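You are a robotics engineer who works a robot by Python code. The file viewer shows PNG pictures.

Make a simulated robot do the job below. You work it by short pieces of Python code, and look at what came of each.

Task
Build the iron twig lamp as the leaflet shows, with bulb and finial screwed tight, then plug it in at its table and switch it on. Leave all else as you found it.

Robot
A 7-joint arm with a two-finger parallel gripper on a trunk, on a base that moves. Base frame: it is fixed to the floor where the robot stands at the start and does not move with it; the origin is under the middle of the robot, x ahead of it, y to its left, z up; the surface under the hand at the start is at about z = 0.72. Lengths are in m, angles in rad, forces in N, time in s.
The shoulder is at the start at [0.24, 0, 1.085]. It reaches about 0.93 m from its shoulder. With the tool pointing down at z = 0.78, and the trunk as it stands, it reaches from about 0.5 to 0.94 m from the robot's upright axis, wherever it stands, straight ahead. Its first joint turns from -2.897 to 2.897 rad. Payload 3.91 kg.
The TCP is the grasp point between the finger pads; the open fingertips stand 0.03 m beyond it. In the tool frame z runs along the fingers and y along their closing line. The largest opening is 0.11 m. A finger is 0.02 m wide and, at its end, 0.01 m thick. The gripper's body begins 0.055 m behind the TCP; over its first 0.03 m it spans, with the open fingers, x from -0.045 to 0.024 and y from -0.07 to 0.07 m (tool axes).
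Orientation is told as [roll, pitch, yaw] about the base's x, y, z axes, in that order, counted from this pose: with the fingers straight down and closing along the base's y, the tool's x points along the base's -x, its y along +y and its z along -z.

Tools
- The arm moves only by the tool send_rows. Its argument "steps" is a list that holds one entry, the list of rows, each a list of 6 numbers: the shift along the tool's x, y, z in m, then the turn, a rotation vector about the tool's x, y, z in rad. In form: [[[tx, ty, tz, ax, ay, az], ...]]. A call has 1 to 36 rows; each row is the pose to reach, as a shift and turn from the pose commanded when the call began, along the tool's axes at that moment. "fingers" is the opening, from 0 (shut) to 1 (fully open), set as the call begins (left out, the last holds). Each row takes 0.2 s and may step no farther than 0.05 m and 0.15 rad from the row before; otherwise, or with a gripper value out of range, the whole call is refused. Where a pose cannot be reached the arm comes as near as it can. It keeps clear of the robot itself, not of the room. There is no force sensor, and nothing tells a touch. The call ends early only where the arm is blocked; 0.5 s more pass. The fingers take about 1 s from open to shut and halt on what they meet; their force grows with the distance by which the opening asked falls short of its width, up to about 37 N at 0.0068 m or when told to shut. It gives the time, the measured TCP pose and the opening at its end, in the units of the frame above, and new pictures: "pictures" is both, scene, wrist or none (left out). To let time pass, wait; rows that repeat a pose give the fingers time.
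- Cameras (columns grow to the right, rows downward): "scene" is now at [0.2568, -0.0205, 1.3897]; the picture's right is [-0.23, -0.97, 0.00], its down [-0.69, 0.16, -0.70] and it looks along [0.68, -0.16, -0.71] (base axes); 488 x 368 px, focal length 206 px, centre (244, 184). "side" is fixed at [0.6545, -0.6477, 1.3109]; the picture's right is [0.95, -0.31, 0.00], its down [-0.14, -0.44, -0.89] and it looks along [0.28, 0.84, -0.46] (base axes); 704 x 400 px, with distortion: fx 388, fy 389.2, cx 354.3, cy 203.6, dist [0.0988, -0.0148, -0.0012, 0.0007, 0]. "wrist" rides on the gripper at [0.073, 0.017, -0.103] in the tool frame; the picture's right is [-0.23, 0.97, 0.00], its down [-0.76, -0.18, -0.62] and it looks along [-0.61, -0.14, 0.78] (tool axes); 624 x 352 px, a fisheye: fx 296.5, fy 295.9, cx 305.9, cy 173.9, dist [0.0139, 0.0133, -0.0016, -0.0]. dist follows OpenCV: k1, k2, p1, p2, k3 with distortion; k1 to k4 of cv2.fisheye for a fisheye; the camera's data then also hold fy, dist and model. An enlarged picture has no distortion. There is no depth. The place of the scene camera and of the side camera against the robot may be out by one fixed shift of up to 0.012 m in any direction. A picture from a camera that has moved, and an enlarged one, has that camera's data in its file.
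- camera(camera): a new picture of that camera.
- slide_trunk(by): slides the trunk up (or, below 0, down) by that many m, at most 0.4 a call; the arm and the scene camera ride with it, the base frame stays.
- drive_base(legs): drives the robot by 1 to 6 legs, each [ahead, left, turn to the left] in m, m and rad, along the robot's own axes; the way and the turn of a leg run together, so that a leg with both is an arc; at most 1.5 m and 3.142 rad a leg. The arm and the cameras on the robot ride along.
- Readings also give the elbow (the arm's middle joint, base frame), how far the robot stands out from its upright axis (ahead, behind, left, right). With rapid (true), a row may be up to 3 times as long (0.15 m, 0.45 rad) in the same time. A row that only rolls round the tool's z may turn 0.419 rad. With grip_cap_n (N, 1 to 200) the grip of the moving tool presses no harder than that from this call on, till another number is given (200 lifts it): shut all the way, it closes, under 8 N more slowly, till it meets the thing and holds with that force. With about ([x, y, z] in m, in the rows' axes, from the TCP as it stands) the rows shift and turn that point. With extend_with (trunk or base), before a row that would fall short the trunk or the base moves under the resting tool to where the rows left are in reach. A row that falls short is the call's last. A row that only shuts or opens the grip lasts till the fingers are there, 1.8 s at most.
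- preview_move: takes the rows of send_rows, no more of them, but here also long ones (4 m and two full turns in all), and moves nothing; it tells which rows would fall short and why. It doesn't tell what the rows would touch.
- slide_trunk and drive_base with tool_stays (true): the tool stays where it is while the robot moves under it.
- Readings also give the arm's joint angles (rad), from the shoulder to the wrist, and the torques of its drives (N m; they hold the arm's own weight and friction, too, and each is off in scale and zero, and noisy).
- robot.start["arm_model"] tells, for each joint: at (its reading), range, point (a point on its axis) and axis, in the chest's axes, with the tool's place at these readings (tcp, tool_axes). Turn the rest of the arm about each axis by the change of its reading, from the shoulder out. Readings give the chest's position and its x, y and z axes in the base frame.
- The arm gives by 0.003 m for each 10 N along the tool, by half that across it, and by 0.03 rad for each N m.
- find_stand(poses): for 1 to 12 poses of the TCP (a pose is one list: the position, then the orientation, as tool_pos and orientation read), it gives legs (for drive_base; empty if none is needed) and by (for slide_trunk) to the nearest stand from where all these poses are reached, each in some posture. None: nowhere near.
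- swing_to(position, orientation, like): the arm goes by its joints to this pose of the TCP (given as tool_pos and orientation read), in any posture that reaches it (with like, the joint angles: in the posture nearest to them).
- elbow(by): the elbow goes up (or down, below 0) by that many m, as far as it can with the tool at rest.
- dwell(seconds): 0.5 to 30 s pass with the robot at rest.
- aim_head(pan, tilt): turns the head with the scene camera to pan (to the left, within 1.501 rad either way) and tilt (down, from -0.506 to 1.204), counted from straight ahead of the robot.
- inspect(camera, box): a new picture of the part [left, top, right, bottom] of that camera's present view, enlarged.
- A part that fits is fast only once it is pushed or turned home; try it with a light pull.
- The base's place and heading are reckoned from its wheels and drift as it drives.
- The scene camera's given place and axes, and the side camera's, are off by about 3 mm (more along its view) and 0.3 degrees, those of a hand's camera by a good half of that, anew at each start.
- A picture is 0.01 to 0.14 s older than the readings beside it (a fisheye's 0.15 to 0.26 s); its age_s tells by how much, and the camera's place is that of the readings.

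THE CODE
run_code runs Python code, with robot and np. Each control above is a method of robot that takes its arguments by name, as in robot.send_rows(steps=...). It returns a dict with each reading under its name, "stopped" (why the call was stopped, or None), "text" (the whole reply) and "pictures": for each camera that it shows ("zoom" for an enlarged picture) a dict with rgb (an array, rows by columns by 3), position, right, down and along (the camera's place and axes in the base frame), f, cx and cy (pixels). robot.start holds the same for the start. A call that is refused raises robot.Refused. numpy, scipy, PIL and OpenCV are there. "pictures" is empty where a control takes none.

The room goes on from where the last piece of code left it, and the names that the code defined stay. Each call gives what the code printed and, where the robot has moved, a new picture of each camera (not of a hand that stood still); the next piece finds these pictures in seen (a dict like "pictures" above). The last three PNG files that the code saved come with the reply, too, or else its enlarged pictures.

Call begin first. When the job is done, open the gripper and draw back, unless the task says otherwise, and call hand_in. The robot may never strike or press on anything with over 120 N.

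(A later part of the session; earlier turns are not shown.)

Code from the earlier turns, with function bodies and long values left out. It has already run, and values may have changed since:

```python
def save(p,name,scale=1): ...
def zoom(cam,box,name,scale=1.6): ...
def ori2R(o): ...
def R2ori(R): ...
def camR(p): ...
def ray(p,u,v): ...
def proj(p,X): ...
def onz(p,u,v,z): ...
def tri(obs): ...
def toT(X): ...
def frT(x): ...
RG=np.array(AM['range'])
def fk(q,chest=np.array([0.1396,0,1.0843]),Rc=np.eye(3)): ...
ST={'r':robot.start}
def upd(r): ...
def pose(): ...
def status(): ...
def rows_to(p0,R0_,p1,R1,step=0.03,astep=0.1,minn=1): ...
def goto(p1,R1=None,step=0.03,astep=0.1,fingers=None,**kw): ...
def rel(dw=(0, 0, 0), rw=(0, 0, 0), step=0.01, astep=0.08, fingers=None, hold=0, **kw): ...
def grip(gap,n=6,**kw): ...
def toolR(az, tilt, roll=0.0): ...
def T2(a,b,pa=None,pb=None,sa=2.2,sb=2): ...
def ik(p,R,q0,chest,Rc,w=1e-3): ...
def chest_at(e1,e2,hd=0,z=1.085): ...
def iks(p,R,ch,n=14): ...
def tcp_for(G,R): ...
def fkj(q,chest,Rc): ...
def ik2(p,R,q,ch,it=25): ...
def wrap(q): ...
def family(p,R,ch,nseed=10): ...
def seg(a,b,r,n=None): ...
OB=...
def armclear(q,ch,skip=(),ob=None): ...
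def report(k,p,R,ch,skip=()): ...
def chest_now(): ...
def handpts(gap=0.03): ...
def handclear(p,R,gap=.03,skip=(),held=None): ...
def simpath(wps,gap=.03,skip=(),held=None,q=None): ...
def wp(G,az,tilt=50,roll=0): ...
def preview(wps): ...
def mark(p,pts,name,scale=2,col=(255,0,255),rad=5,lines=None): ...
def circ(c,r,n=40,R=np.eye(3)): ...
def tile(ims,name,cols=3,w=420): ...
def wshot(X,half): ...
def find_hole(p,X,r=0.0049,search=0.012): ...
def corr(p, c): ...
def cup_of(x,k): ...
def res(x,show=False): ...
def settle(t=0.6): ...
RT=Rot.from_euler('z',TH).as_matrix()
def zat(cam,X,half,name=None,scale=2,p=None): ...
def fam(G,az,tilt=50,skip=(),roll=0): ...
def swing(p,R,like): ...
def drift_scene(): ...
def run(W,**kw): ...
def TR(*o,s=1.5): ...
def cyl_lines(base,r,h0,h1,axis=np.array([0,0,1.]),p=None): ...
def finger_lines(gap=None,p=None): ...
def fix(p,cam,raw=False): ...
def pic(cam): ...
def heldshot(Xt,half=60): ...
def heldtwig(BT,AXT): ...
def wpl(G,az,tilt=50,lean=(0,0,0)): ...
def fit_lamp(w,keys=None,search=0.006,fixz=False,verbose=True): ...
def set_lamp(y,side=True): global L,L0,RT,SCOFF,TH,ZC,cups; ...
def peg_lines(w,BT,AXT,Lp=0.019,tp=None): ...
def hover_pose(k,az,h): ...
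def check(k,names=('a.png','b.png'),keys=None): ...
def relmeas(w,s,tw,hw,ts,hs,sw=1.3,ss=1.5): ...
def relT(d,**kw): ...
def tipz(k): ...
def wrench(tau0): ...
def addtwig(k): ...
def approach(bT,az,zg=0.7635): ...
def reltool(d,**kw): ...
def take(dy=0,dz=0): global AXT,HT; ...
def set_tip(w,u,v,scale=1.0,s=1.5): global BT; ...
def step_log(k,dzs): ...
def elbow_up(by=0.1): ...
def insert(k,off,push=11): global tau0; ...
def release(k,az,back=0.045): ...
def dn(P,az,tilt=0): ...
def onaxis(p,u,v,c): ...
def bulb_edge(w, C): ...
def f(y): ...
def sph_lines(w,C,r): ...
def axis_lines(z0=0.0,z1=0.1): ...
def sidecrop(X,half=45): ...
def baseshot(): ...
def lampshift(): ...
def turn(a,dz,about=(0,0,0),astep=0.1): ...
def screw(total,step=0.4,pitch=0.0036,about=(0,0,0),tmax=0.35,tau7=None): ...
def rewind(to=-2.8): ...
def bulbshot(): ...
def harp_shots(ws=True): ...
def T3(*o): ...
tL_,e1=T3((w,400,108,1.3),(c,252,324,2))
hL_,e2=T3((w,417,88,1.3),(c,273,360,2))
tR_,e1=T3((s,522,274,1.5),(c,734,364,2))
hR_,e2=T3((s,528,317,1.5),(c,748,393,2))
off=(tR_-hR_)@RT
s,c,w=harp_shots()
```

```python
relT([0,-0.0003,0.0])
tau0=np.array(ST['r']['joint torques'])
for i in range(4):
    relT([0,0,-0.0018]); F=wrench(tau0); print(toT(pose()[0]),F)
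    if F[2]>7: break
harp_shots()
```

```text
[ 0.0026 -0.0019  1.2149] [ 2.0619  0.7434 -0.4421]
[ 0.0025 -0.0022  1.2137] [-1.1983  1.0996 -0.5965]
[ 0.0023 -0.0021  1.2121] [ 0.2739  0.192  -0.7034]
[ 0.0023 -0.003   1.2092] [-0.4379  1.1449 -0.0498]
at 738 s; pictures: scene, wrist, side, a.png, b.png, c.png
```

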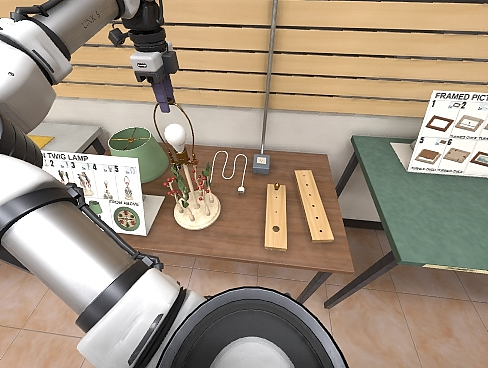

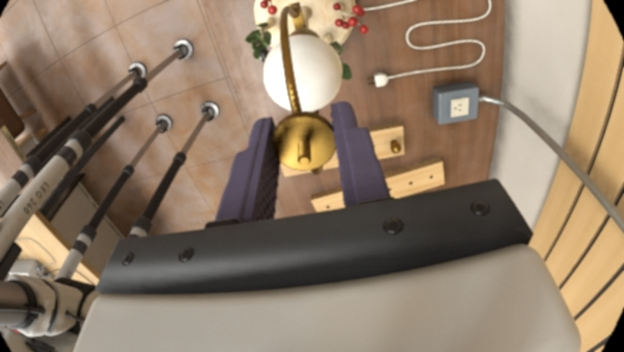

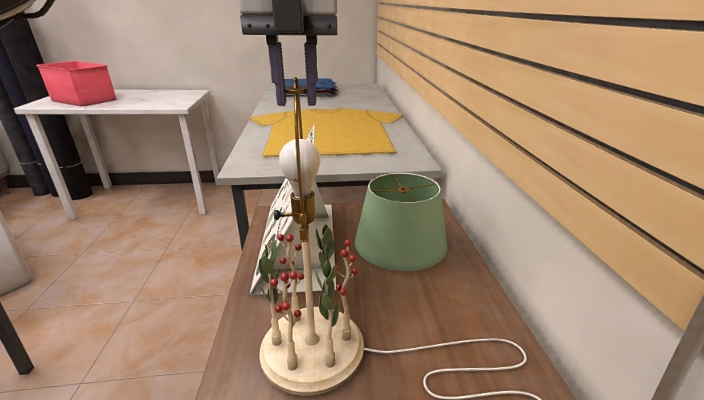

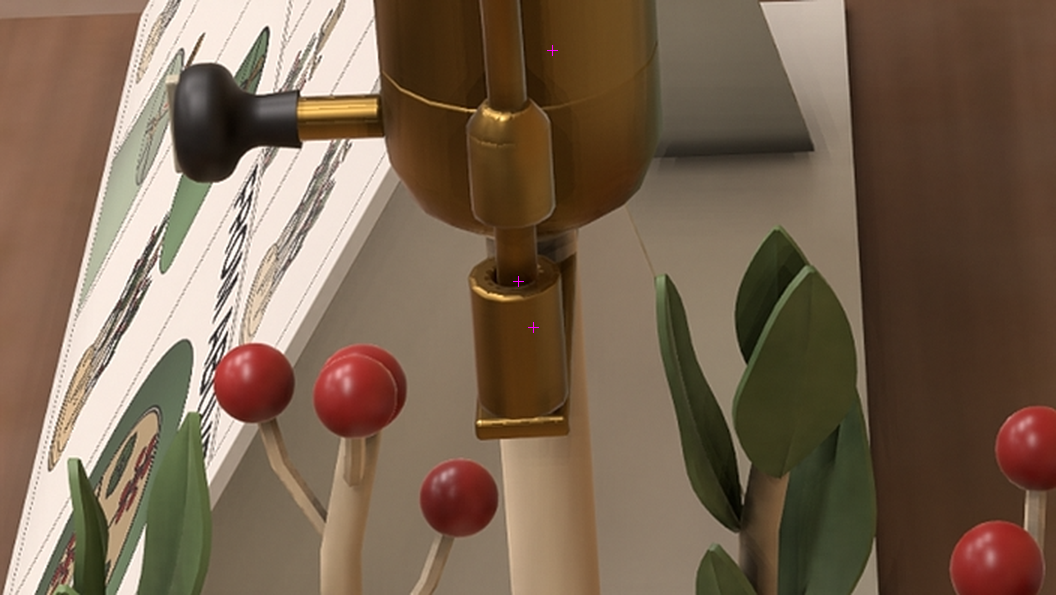

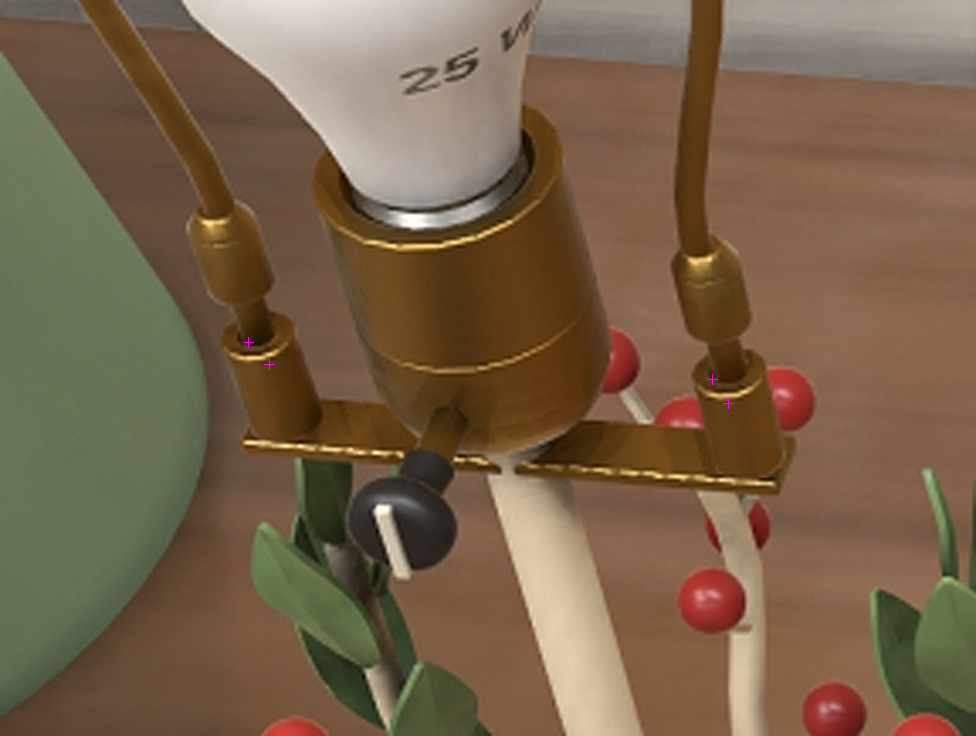

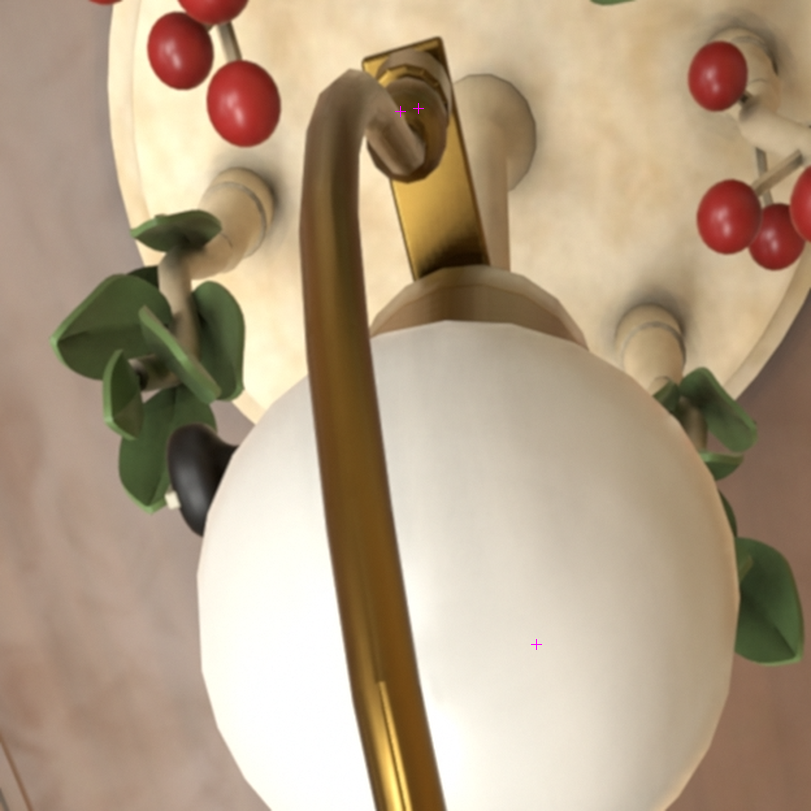

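```python
for i in range(12):
    relT([0,0,-0.0015]); F=wrench(tau0); print(toT(pose()[0]),F)
    if F[2]>10: break
harp_shots()
```

```text
[ 0.0019 -0.0017  1.2083] [ 3.4411  1.7805 -0.0415]
[ 0.0016 -0.0009  1.2073] [-1.0398  0.3425 -0.6893]
[ 0.0011 -0.0022  1.2055] [ 1.6069  1.0408 -0.9949]
[ 0.001  -0.0015  1.2046] [ 0.9487  1.2237 -0.2501]
[ 0.0011 -0.0012  1.2018] [ 0.7518  1.0864 -0.7057]
[ 0.0004 -0.0023  1.2006] [-3.8633 -0.9873 -1.9117]
[ 0.0004 -0.0024  1.2006] [-1.9867 -0.6363  1.7007]
[ 0.0004 -0.0024  1.2006] [-0.1765 -0.0165  4.0836]
[ 0.0001 -0.0024  1.2006] [0.0589 1.2949 6.9219]
[ 0.0002 -0.0024  1.2006] [-3.5608  0.8029  9.941 ]
[ 0.0001 -0.0025  1.2005] [-1.0585  1.5207 13.1285]
at 750 s; pictures: scene, wrist, side, a.png, b.png, c.png
```

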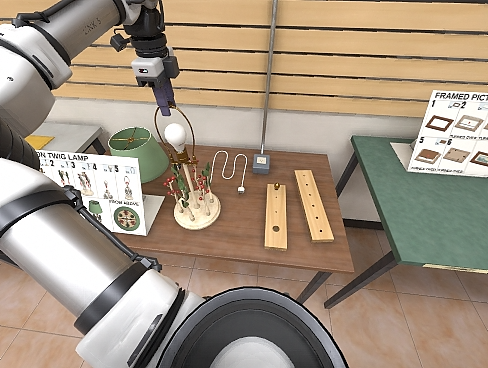

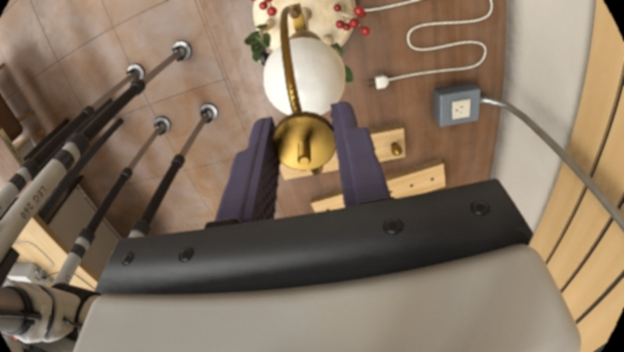

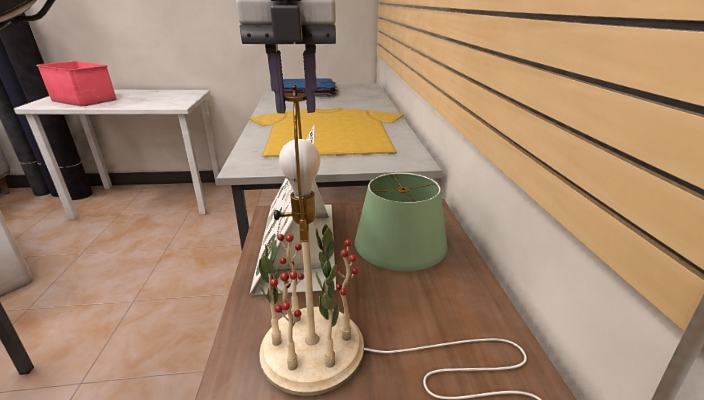

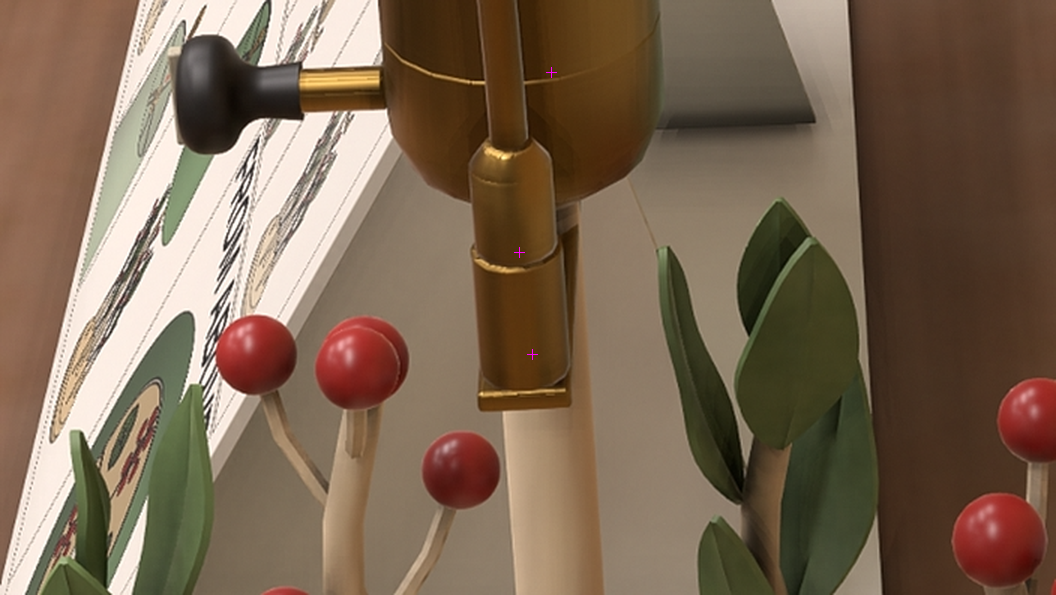

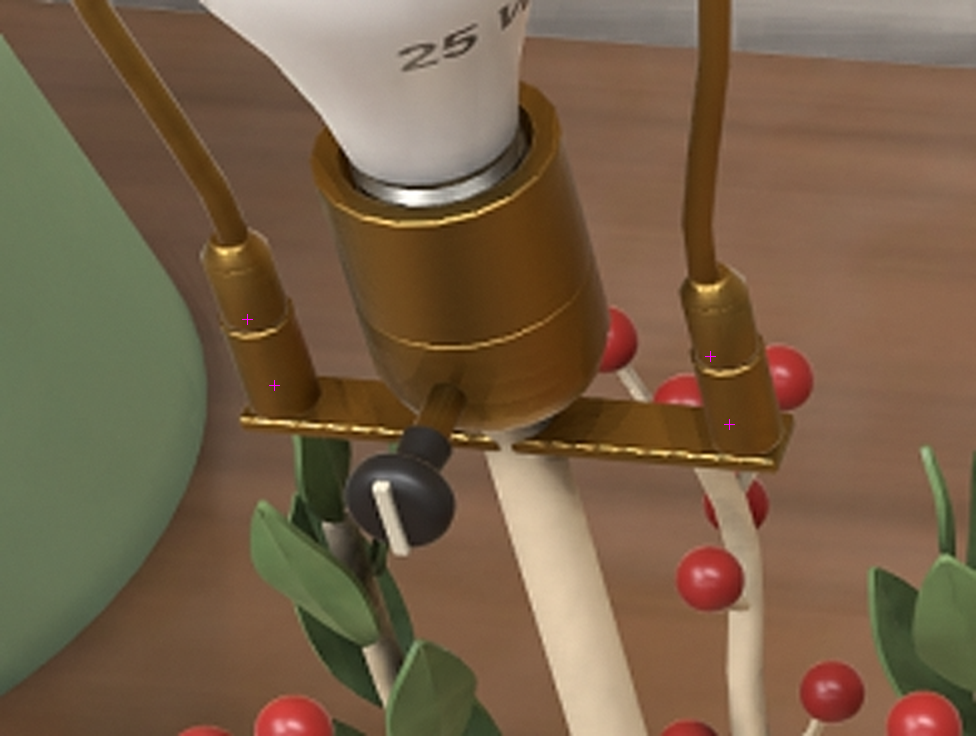

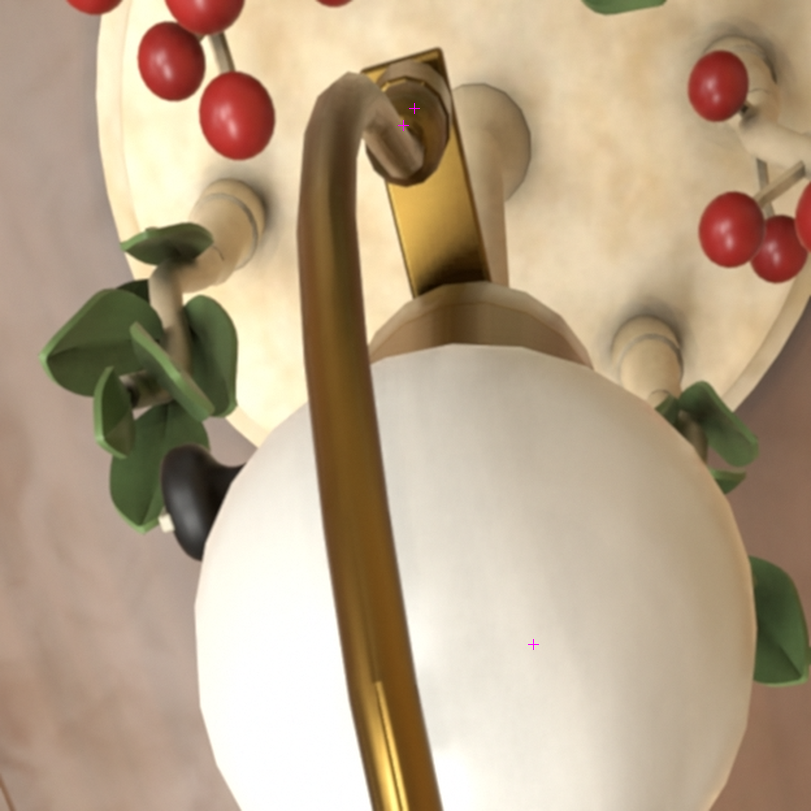

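```python
relT([0,0,0.0045]); print(toT(pose()[0]),wrench(tau0))
for i in range(6):
    relT([0,0,0.0008]); F=wrench(tau0); print(toT(pose()[0]),F)
    if F[2]<-2.6 or pose()[0][2]>1.2013: break
```

```text
[ 0.0001 -0.0024  1.2006] [-2.1043  0.5027  3.376 ]
[ 0.0001 -0.0024  1.2006] [-1.6702  1.3149  3.5105]
[ 0.0002 -0.0023  1.2006] [-2.8064 -0.7264  1.2767]
[ 0.0002 -0.0023  1.2006] [-2.972  -0.3805 -0.5577]
[ 0.0002 -0.0023  1.2006] [-2.1884  0.2125 -0.2354]
[ 0.0003 -0.0022  1.2006] [-3.7662 -2.659  -2.663 ]
at 756 s; pictures: scene, wrist, side
```

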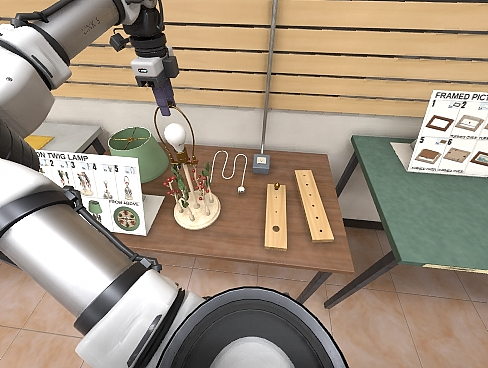

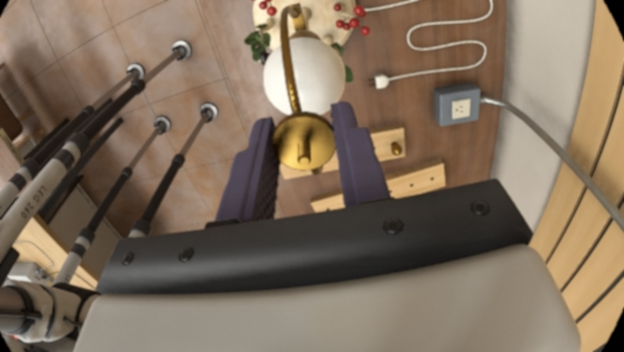

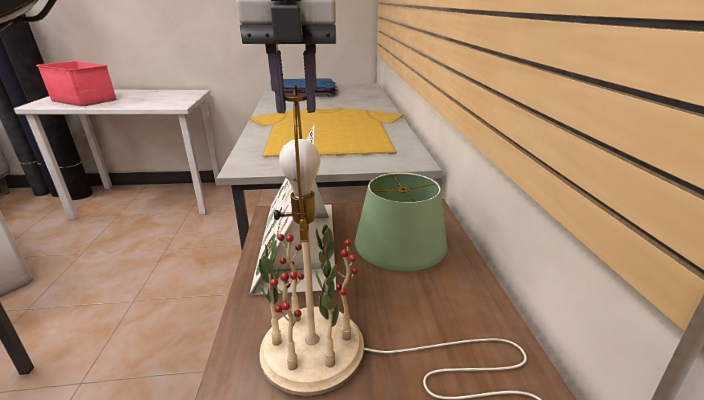

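```python
relT([0.001,0,-0.003]); print(toT(pose()[0]),wrench(tau0))
grip(0.05,8); settle(); status()
p,R=pose()
S0=frT([0,-0.001,1.198])
wH=zat('wrist',S0,70); sH=zat('side',S0,30); cH=zat('scene',S0,20)
mark(wH,[frT([0,0,1.19]),frT([0,0,1.204])],'a.png',1.3); mark(sH,[frT([0,0,1.19]),frT([0,0,1.204])],'b.png',1.5); mark(cH,[frT([0,0,1.19]),frT([0,0,1.204])],'c.png',2)
print(lampshift())
```

```text
[ 0.0005 -0.0023  1.2006] [-5.4232 -0.4235  1.0283]
t 759.9 T [ 0.0024 -0.0007  1.1979] z_tool(T) [ 0.003 -0.    -1.   ] x_tool(T) [0.0056 1.     0.    ] gap 0.0497 
 q [-1.23, 2.002, 1.424, 1.377, -1.976, -1.78, 1.37] tau [-0.39, 16.8, -8.28, -3.01, -0.01, 0.05, 0.02] elbowT [-0.3457  0.0398  1.3146] chest z 1.1589
[(0, 0), (0, 0), (0, 0)]
at 760 s; pictures: scene, wrist, side, a.png, b.png, c.png
```

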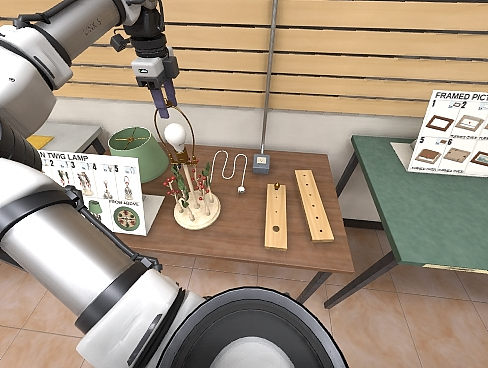

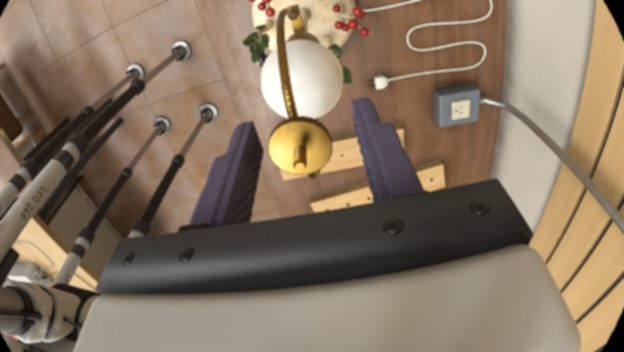

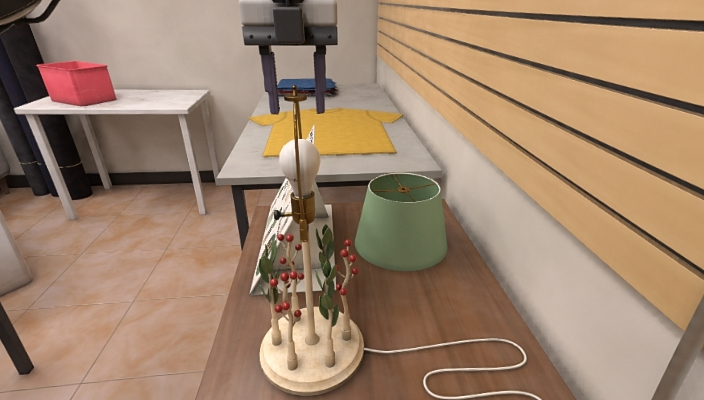

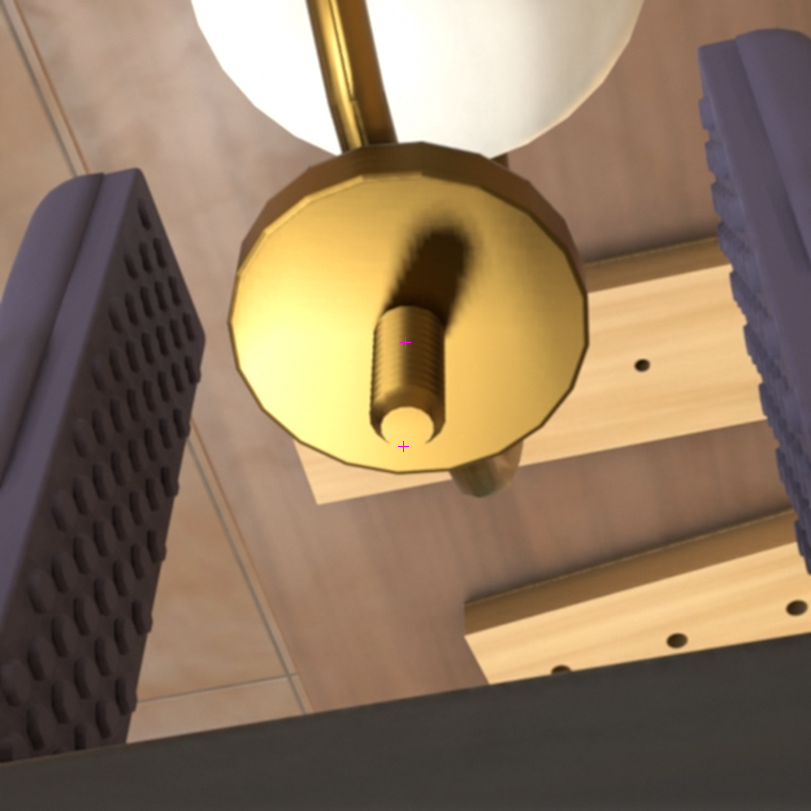

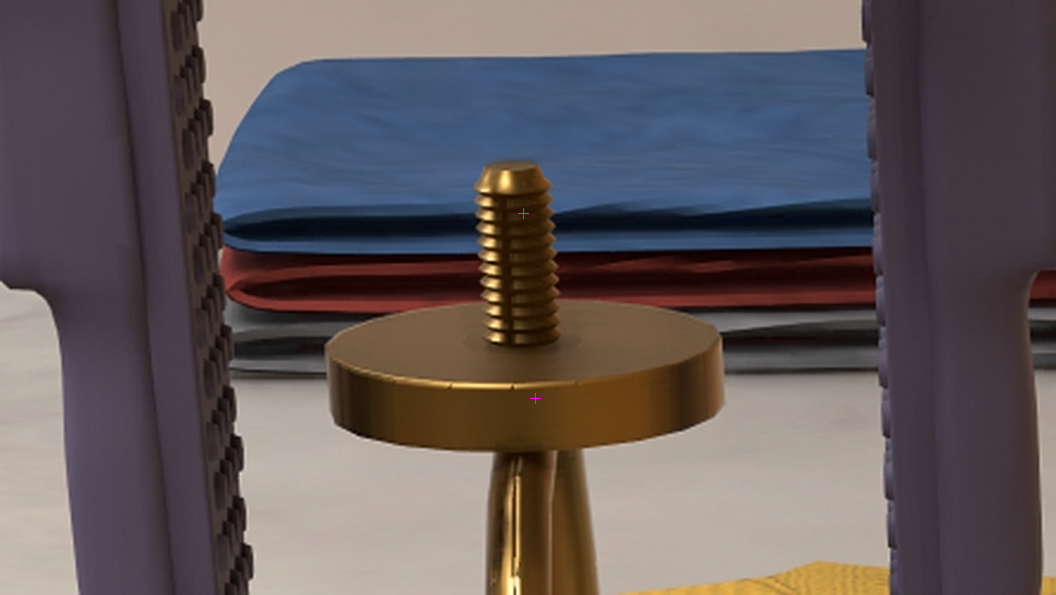

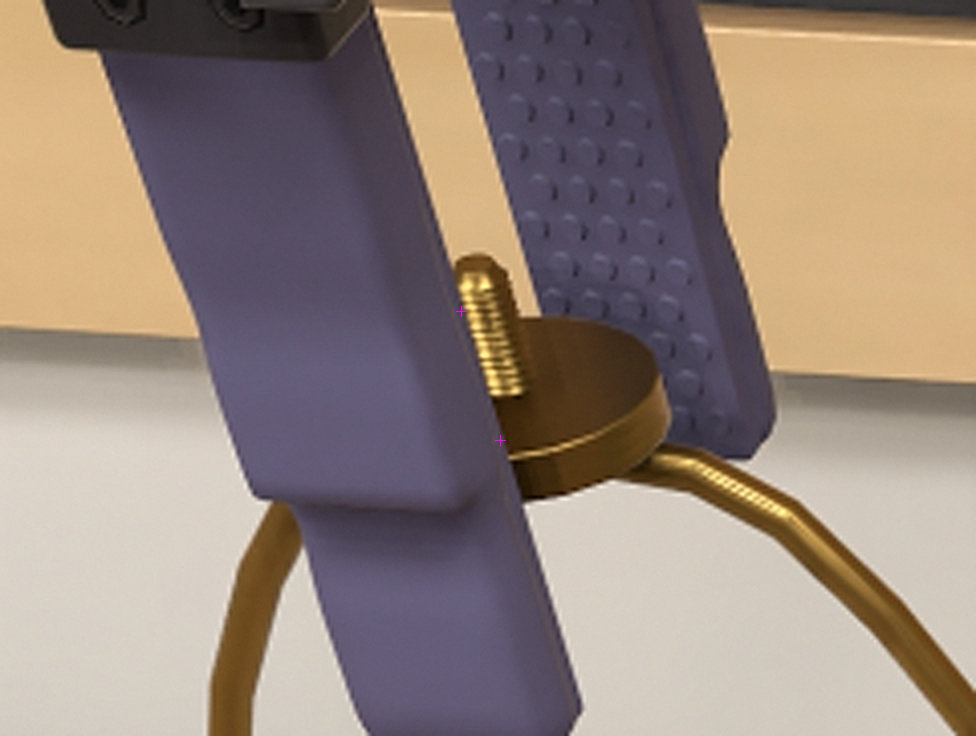

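```python
print(T3((wH,406,427,1.3),(sH,511,165,1.5)))
print(T3((wH,409,322,1.3),(sH,523,340,1.5)))
print(T3((cH,477,260,2),(sH,511,165,1.5)))
print({k:(v if not hasattr(v,'shape') else v.shape) for k,v in OB.items()})
print(robot.start['arm_model'])
```

```text
(array([ 0.7457, -0.1042,  1.2068]), [0.0011, 0.0011])
(array([ 0.7458, -0.1038,  1.1935]), [0.0011, 0.0011])
(array([ 0.7438, -0.1109,  1.209 ]), [0.0007, 0.0007])
{'stem': (18, 4), 'sock': (20, 4), 'leaflet': (645, 4), 'shade': (273, 4), 'fin': (3, 4), 'green': (184, 4), 'conduit': (58, 4), 'outlet': (5, 4), 'LBL': (13, 4), 'LBR': (13, 4), 'LF': (13, 4), 'LFL': (13, 4), 'LFR': (13, 4), 'LB': (13, 4)}
{'at': [-1.38195, 1.97257, 0.97529, 2.13785, 0.89832, 1.79786, 2.18096], 'range': [[-2.86234, 2.86234], [-1.15192, 2.16421], [-2.56563, 2.56563], [0.03491, 2.56563], [-2.86234, 2.86234], [-2.00713, 2.00713], [-3.00197, 3.00197]], 'point': [[0.1, 0.0, 0.1], [0.1, 0.0, 0.0], [0.1187, 0.0976, 0.0422], [0.1894, 0.3123, 0.159], [0.2735, 0.2402, 0.2064], [0.4102, 0.0448, 0.2616], [0.4102, 0.0448, 0.1916]], 'axis': [[0.0, 0.0, -1.0], [0.9822, -0.1878, 0.0], [0.1728, 0.904, 0.3911], [0.6118, 0.2127, -0.7619], [0.5583, -0.7985, 0.2254], [0.8195, 0.5731, 0.0004], [0.0005, -0.0001, -1.0]], 'slides': [False, False, False, False, False, False, False], 'tcp': [0.4103, 0.0448, 0.0566], 'tool_axes': [[-1.0, -0.0002, -0.0005], [-0.0002, 1.0, -0.0001], [0.0005, -0.0001, -1.0]]}
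at 760 s; pictures: none, as the robot has not moved
```

```python
STUD=toT(np.array([0.7457,-0.1042,1.2068])); print(STUD)
run([dn([0.001,-0.001,1.244],-90)],step=0.012)
# add harp to obstacles
hp=[]
for s_ in (1,-1):
    pts_=np.array([[0,.038*s_,1.01],[0,.04*s_,1.04],[0,.052*s_,1.08],[0,.054*s_,1.12],[0,.045*s_,1.155],[0,.025*s_,1.18],[0,0,1.187]])
    for a_,b_ in zip(pts_[:-1],pts_[1:]): hp.append(seg(a_,b_,.003,5))
hp.append(np.array([[0,0,1.191,.015],[0,0,1.203,.004]]))
OB['harp']=np.vstack(hp)
print(OB['sock'][-5:]); print(OB['shade'][:3],OB['shade'][-3:])
s=zat('side',frT([0.237,0.352,0.81]),90,'a.png',1.5)
s2=zat('side',frT([0.237,0.352,0.882]),45,'b.png',1.5)
c=zat('scene',frT([0.237,0.352,0.83]),45,'c.png',2)
```

```text
[0.0001 0.0035 1.2068]
t 761.9 T [ 0.0013 -0.0018  1.2442] z_tool(T) [-0.002 -0.003 -1.   ] x_tool(T) [ 0.0026  1.     -0.003 ] gap 0.0497 
 q [-1.197, 2.061, 1.395, 1.276, -2.009, -1.861, 1.4] tau [-0.06, 16.58, -7.91, -2.82, -0.03, 0.04, -0.02] elbowT [-0.3392  0.0259  1.3341] chest z 1.1594
arm clear 0.177 sock
[[-0.045  0.     1.016  0.012]
 [ 0.     0.     1.07   0.031]
 [ 0.     0.     1.081  0.031]
 [ 0.     0.     1.092  0.031]
 [ 0.     0.     1.103  0.031]]
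[[0.347  0.352  0.72   0.003 ]
 [0.3441 0.352  0.7342 0.003 ]
 [0.3412 0.352  0.7483 0.003 ]] [[0.3146 0.3294 0.8617 0.003 ]
 [0.3118 0.3302 0.8758 0.003 ]
 [0.309  0.331  0.89   0.003 ]]
at 762 s; pictures: scene, wrist, side, a.png, b.png, c.png
```

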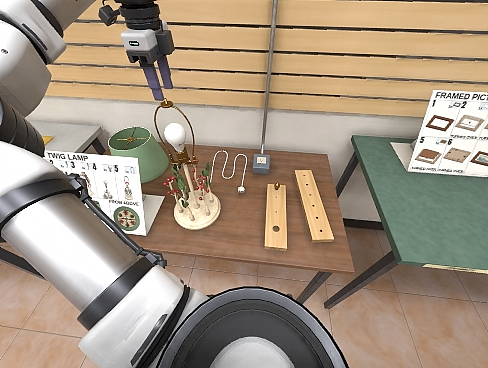

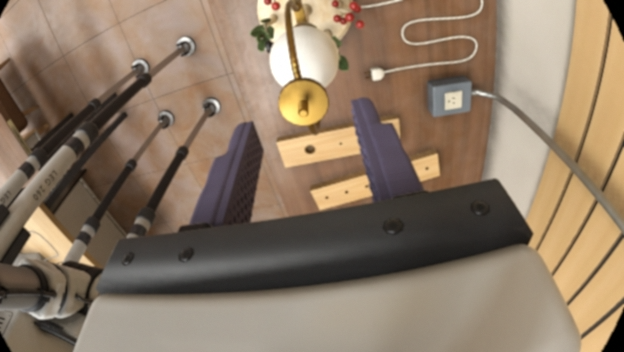

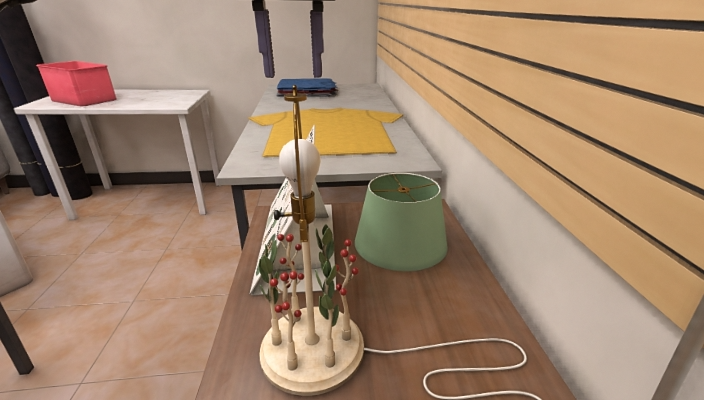

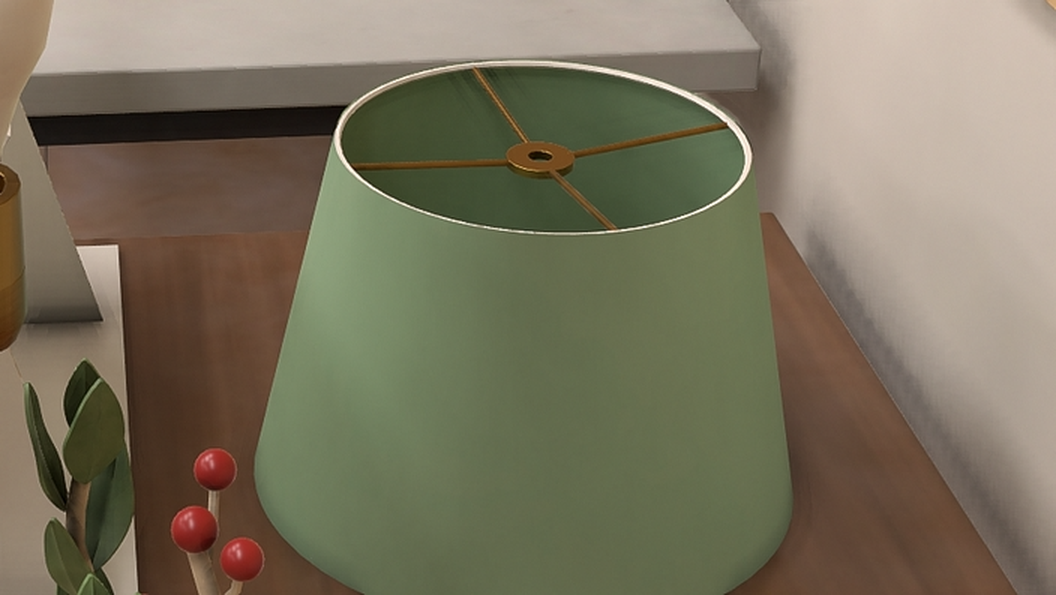

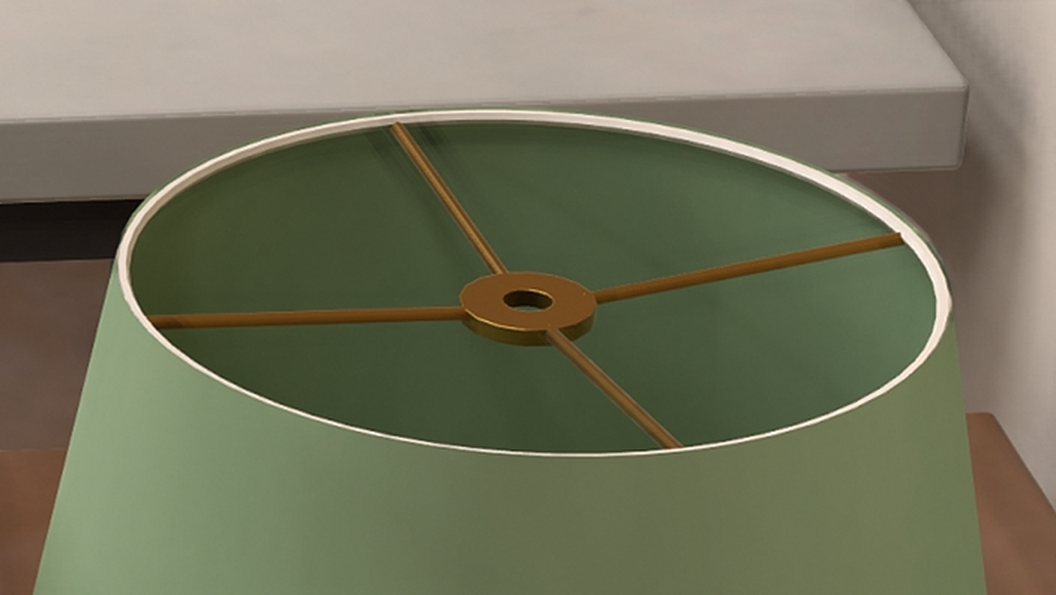

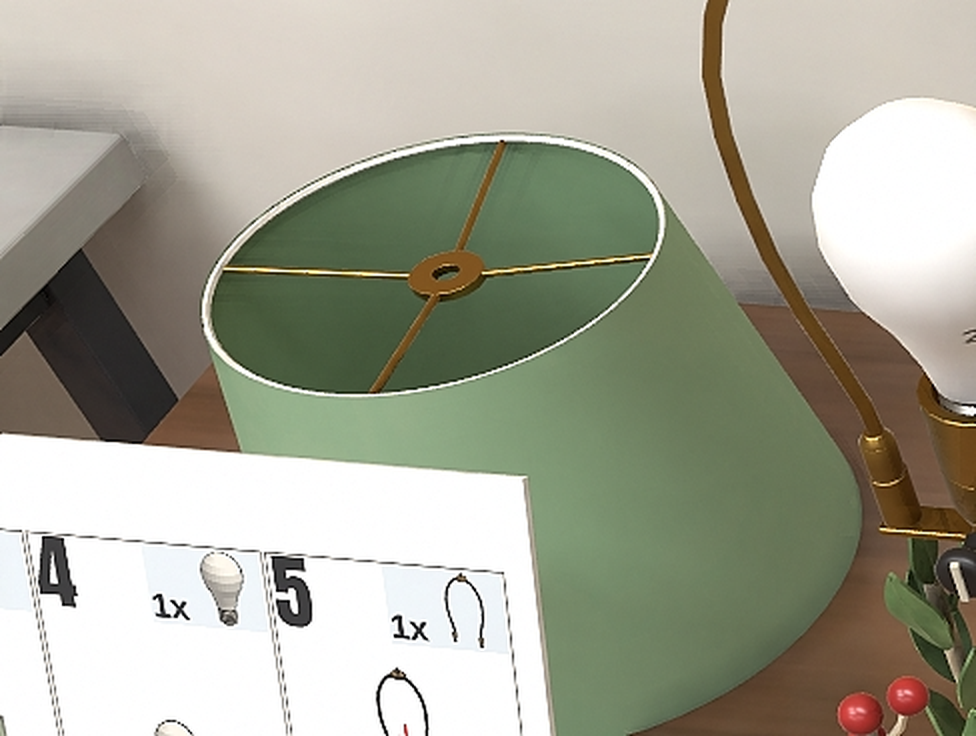

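```python
sA=zat('side',frT([0.237,0.352,0.80]),100)
H_,e=T3((s2,528,299,1.5),(c,446,272,2)); print('hub',toT(H_),e)
for nm,a_,b_ in (('far-left',(398,124),(224,269)),('back',(900,238),(502,142))):
    X,e=T3((s2,*a_,1.5),(c,*b_,2)); d=toT(X)-toT(H_); print(nm,toT(X),e,np.degrees(np.arctan2(d[1],d[0])),np.hypot(*d[:2]))
hz=toT(H_)
mark(sA,[H_],'a.png',1.5,lines=[circ(frT([hz[0],hz[1],0.889]),0.074),circ(frT([hz[0],hz[1],0.719]),0.11)])
mark(c,[H_],'b.png',2,lines=[circ(frT([hz[0],hz[1],0.889]),0.074),circ(frT([hz[0],hz[1],0.719]),0.11)])
```

```text
hub [0.2353 0.3477 0.8834] [0.0004, 0.0004]
far-left [0.2212 0.4364 0.888 ] [0.0007, 0.0007] 98.98945811442324 0.08978953588384059
back [0.3225 0.363  0.8881] [0.0003, 0.0003] 9.95483536794005 0.08855823577826653
at 762 s; pictures: a.png, b.png
```

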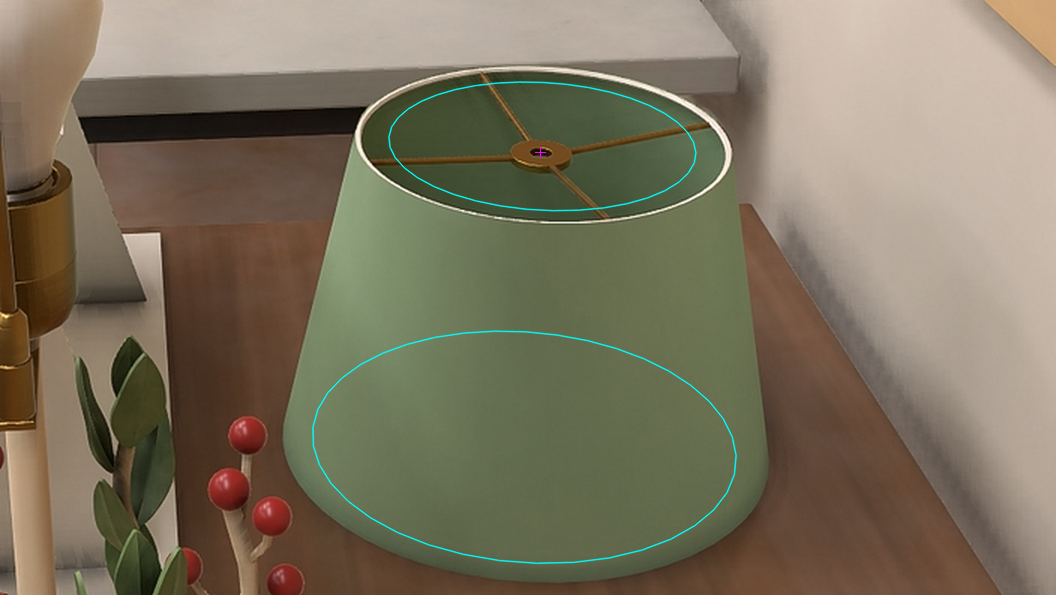

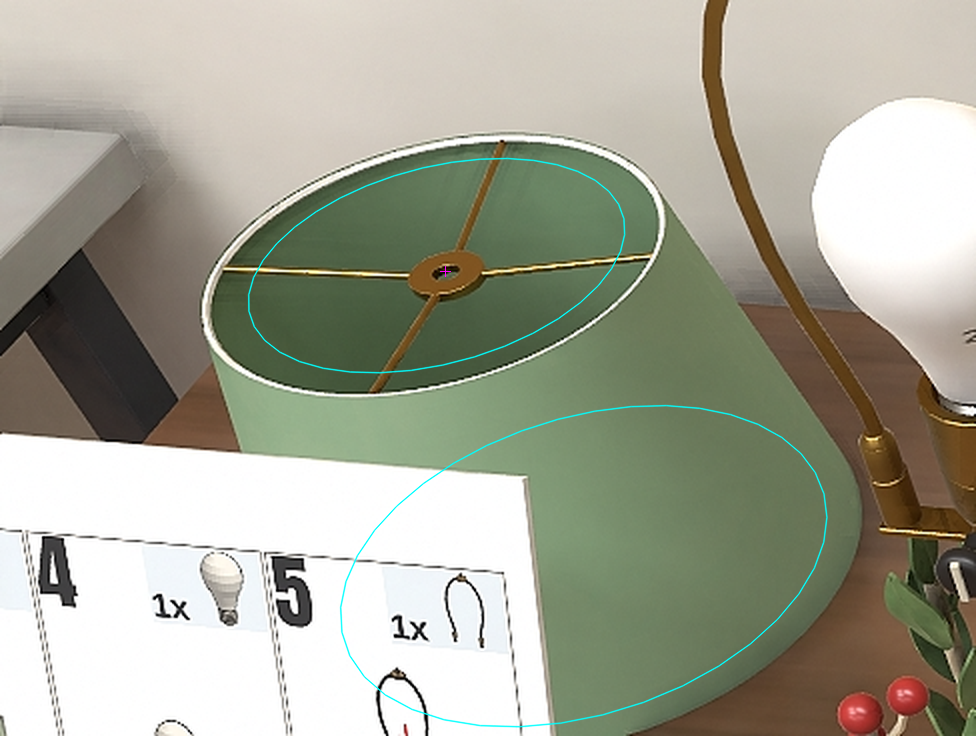

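```python
SH=dict(c=np.array([0.2353,0.3477]),zt=0.8885,rt=0.0905,rb=0.126,zb=0.718)
mark(sA,[H_],'a.png',1.5,lines=[circ(frT([*SH['c'],SH['zt']]),SH['rt']),circ(frT([*SH['c'],SH['zb']]),SH['rb']),circ(H_,0.015),circ(H_,0.005)])
mark(c,[H_],'b.png',2,lines=[circ(frT([*SH['c'],SH['zt']]),SH['rt']),circ(frT([*SH['c'],SH['zb']]),SH['rb']),circ(H_,0.015),circ(H_,0.005)])
def shade_pts(cx,cy,zt,n=28,m=9):
    P=[]
    for t in np.linspace(0,1,m):
        r_=SH['rt']+(SH['rb']-SH['rt'])*t; z=zt-(SH['zt']-SH['zb'])*t
        for a in np.linspace(0,2*np.pi,n,endpoint=False): P.append([cx+r_*np.cos(a),cy+r_*np.sin(a),z,.002])
    return np.array(P)
OB['shade']=shade_pts(*SH['c'],SH['zt'])
print('wall angle',np.degrees(np.arctan2(SH['rb']-SH['rt'],SH['zt']-SH['zb'])))
print(RG)
```

```text
wall angle 11.761579038678201
[[-2.8623  2.8623]
 [-1.1519  2.1642]
 [-2.5656  2.5656]
 [ 0.0349  2.5656]
 [-2.8623  2.8623]
 [-2.0071  2.0071]
 [-3.002   3.002 ]]
at 762 s; pictures: a.png, b.png
```

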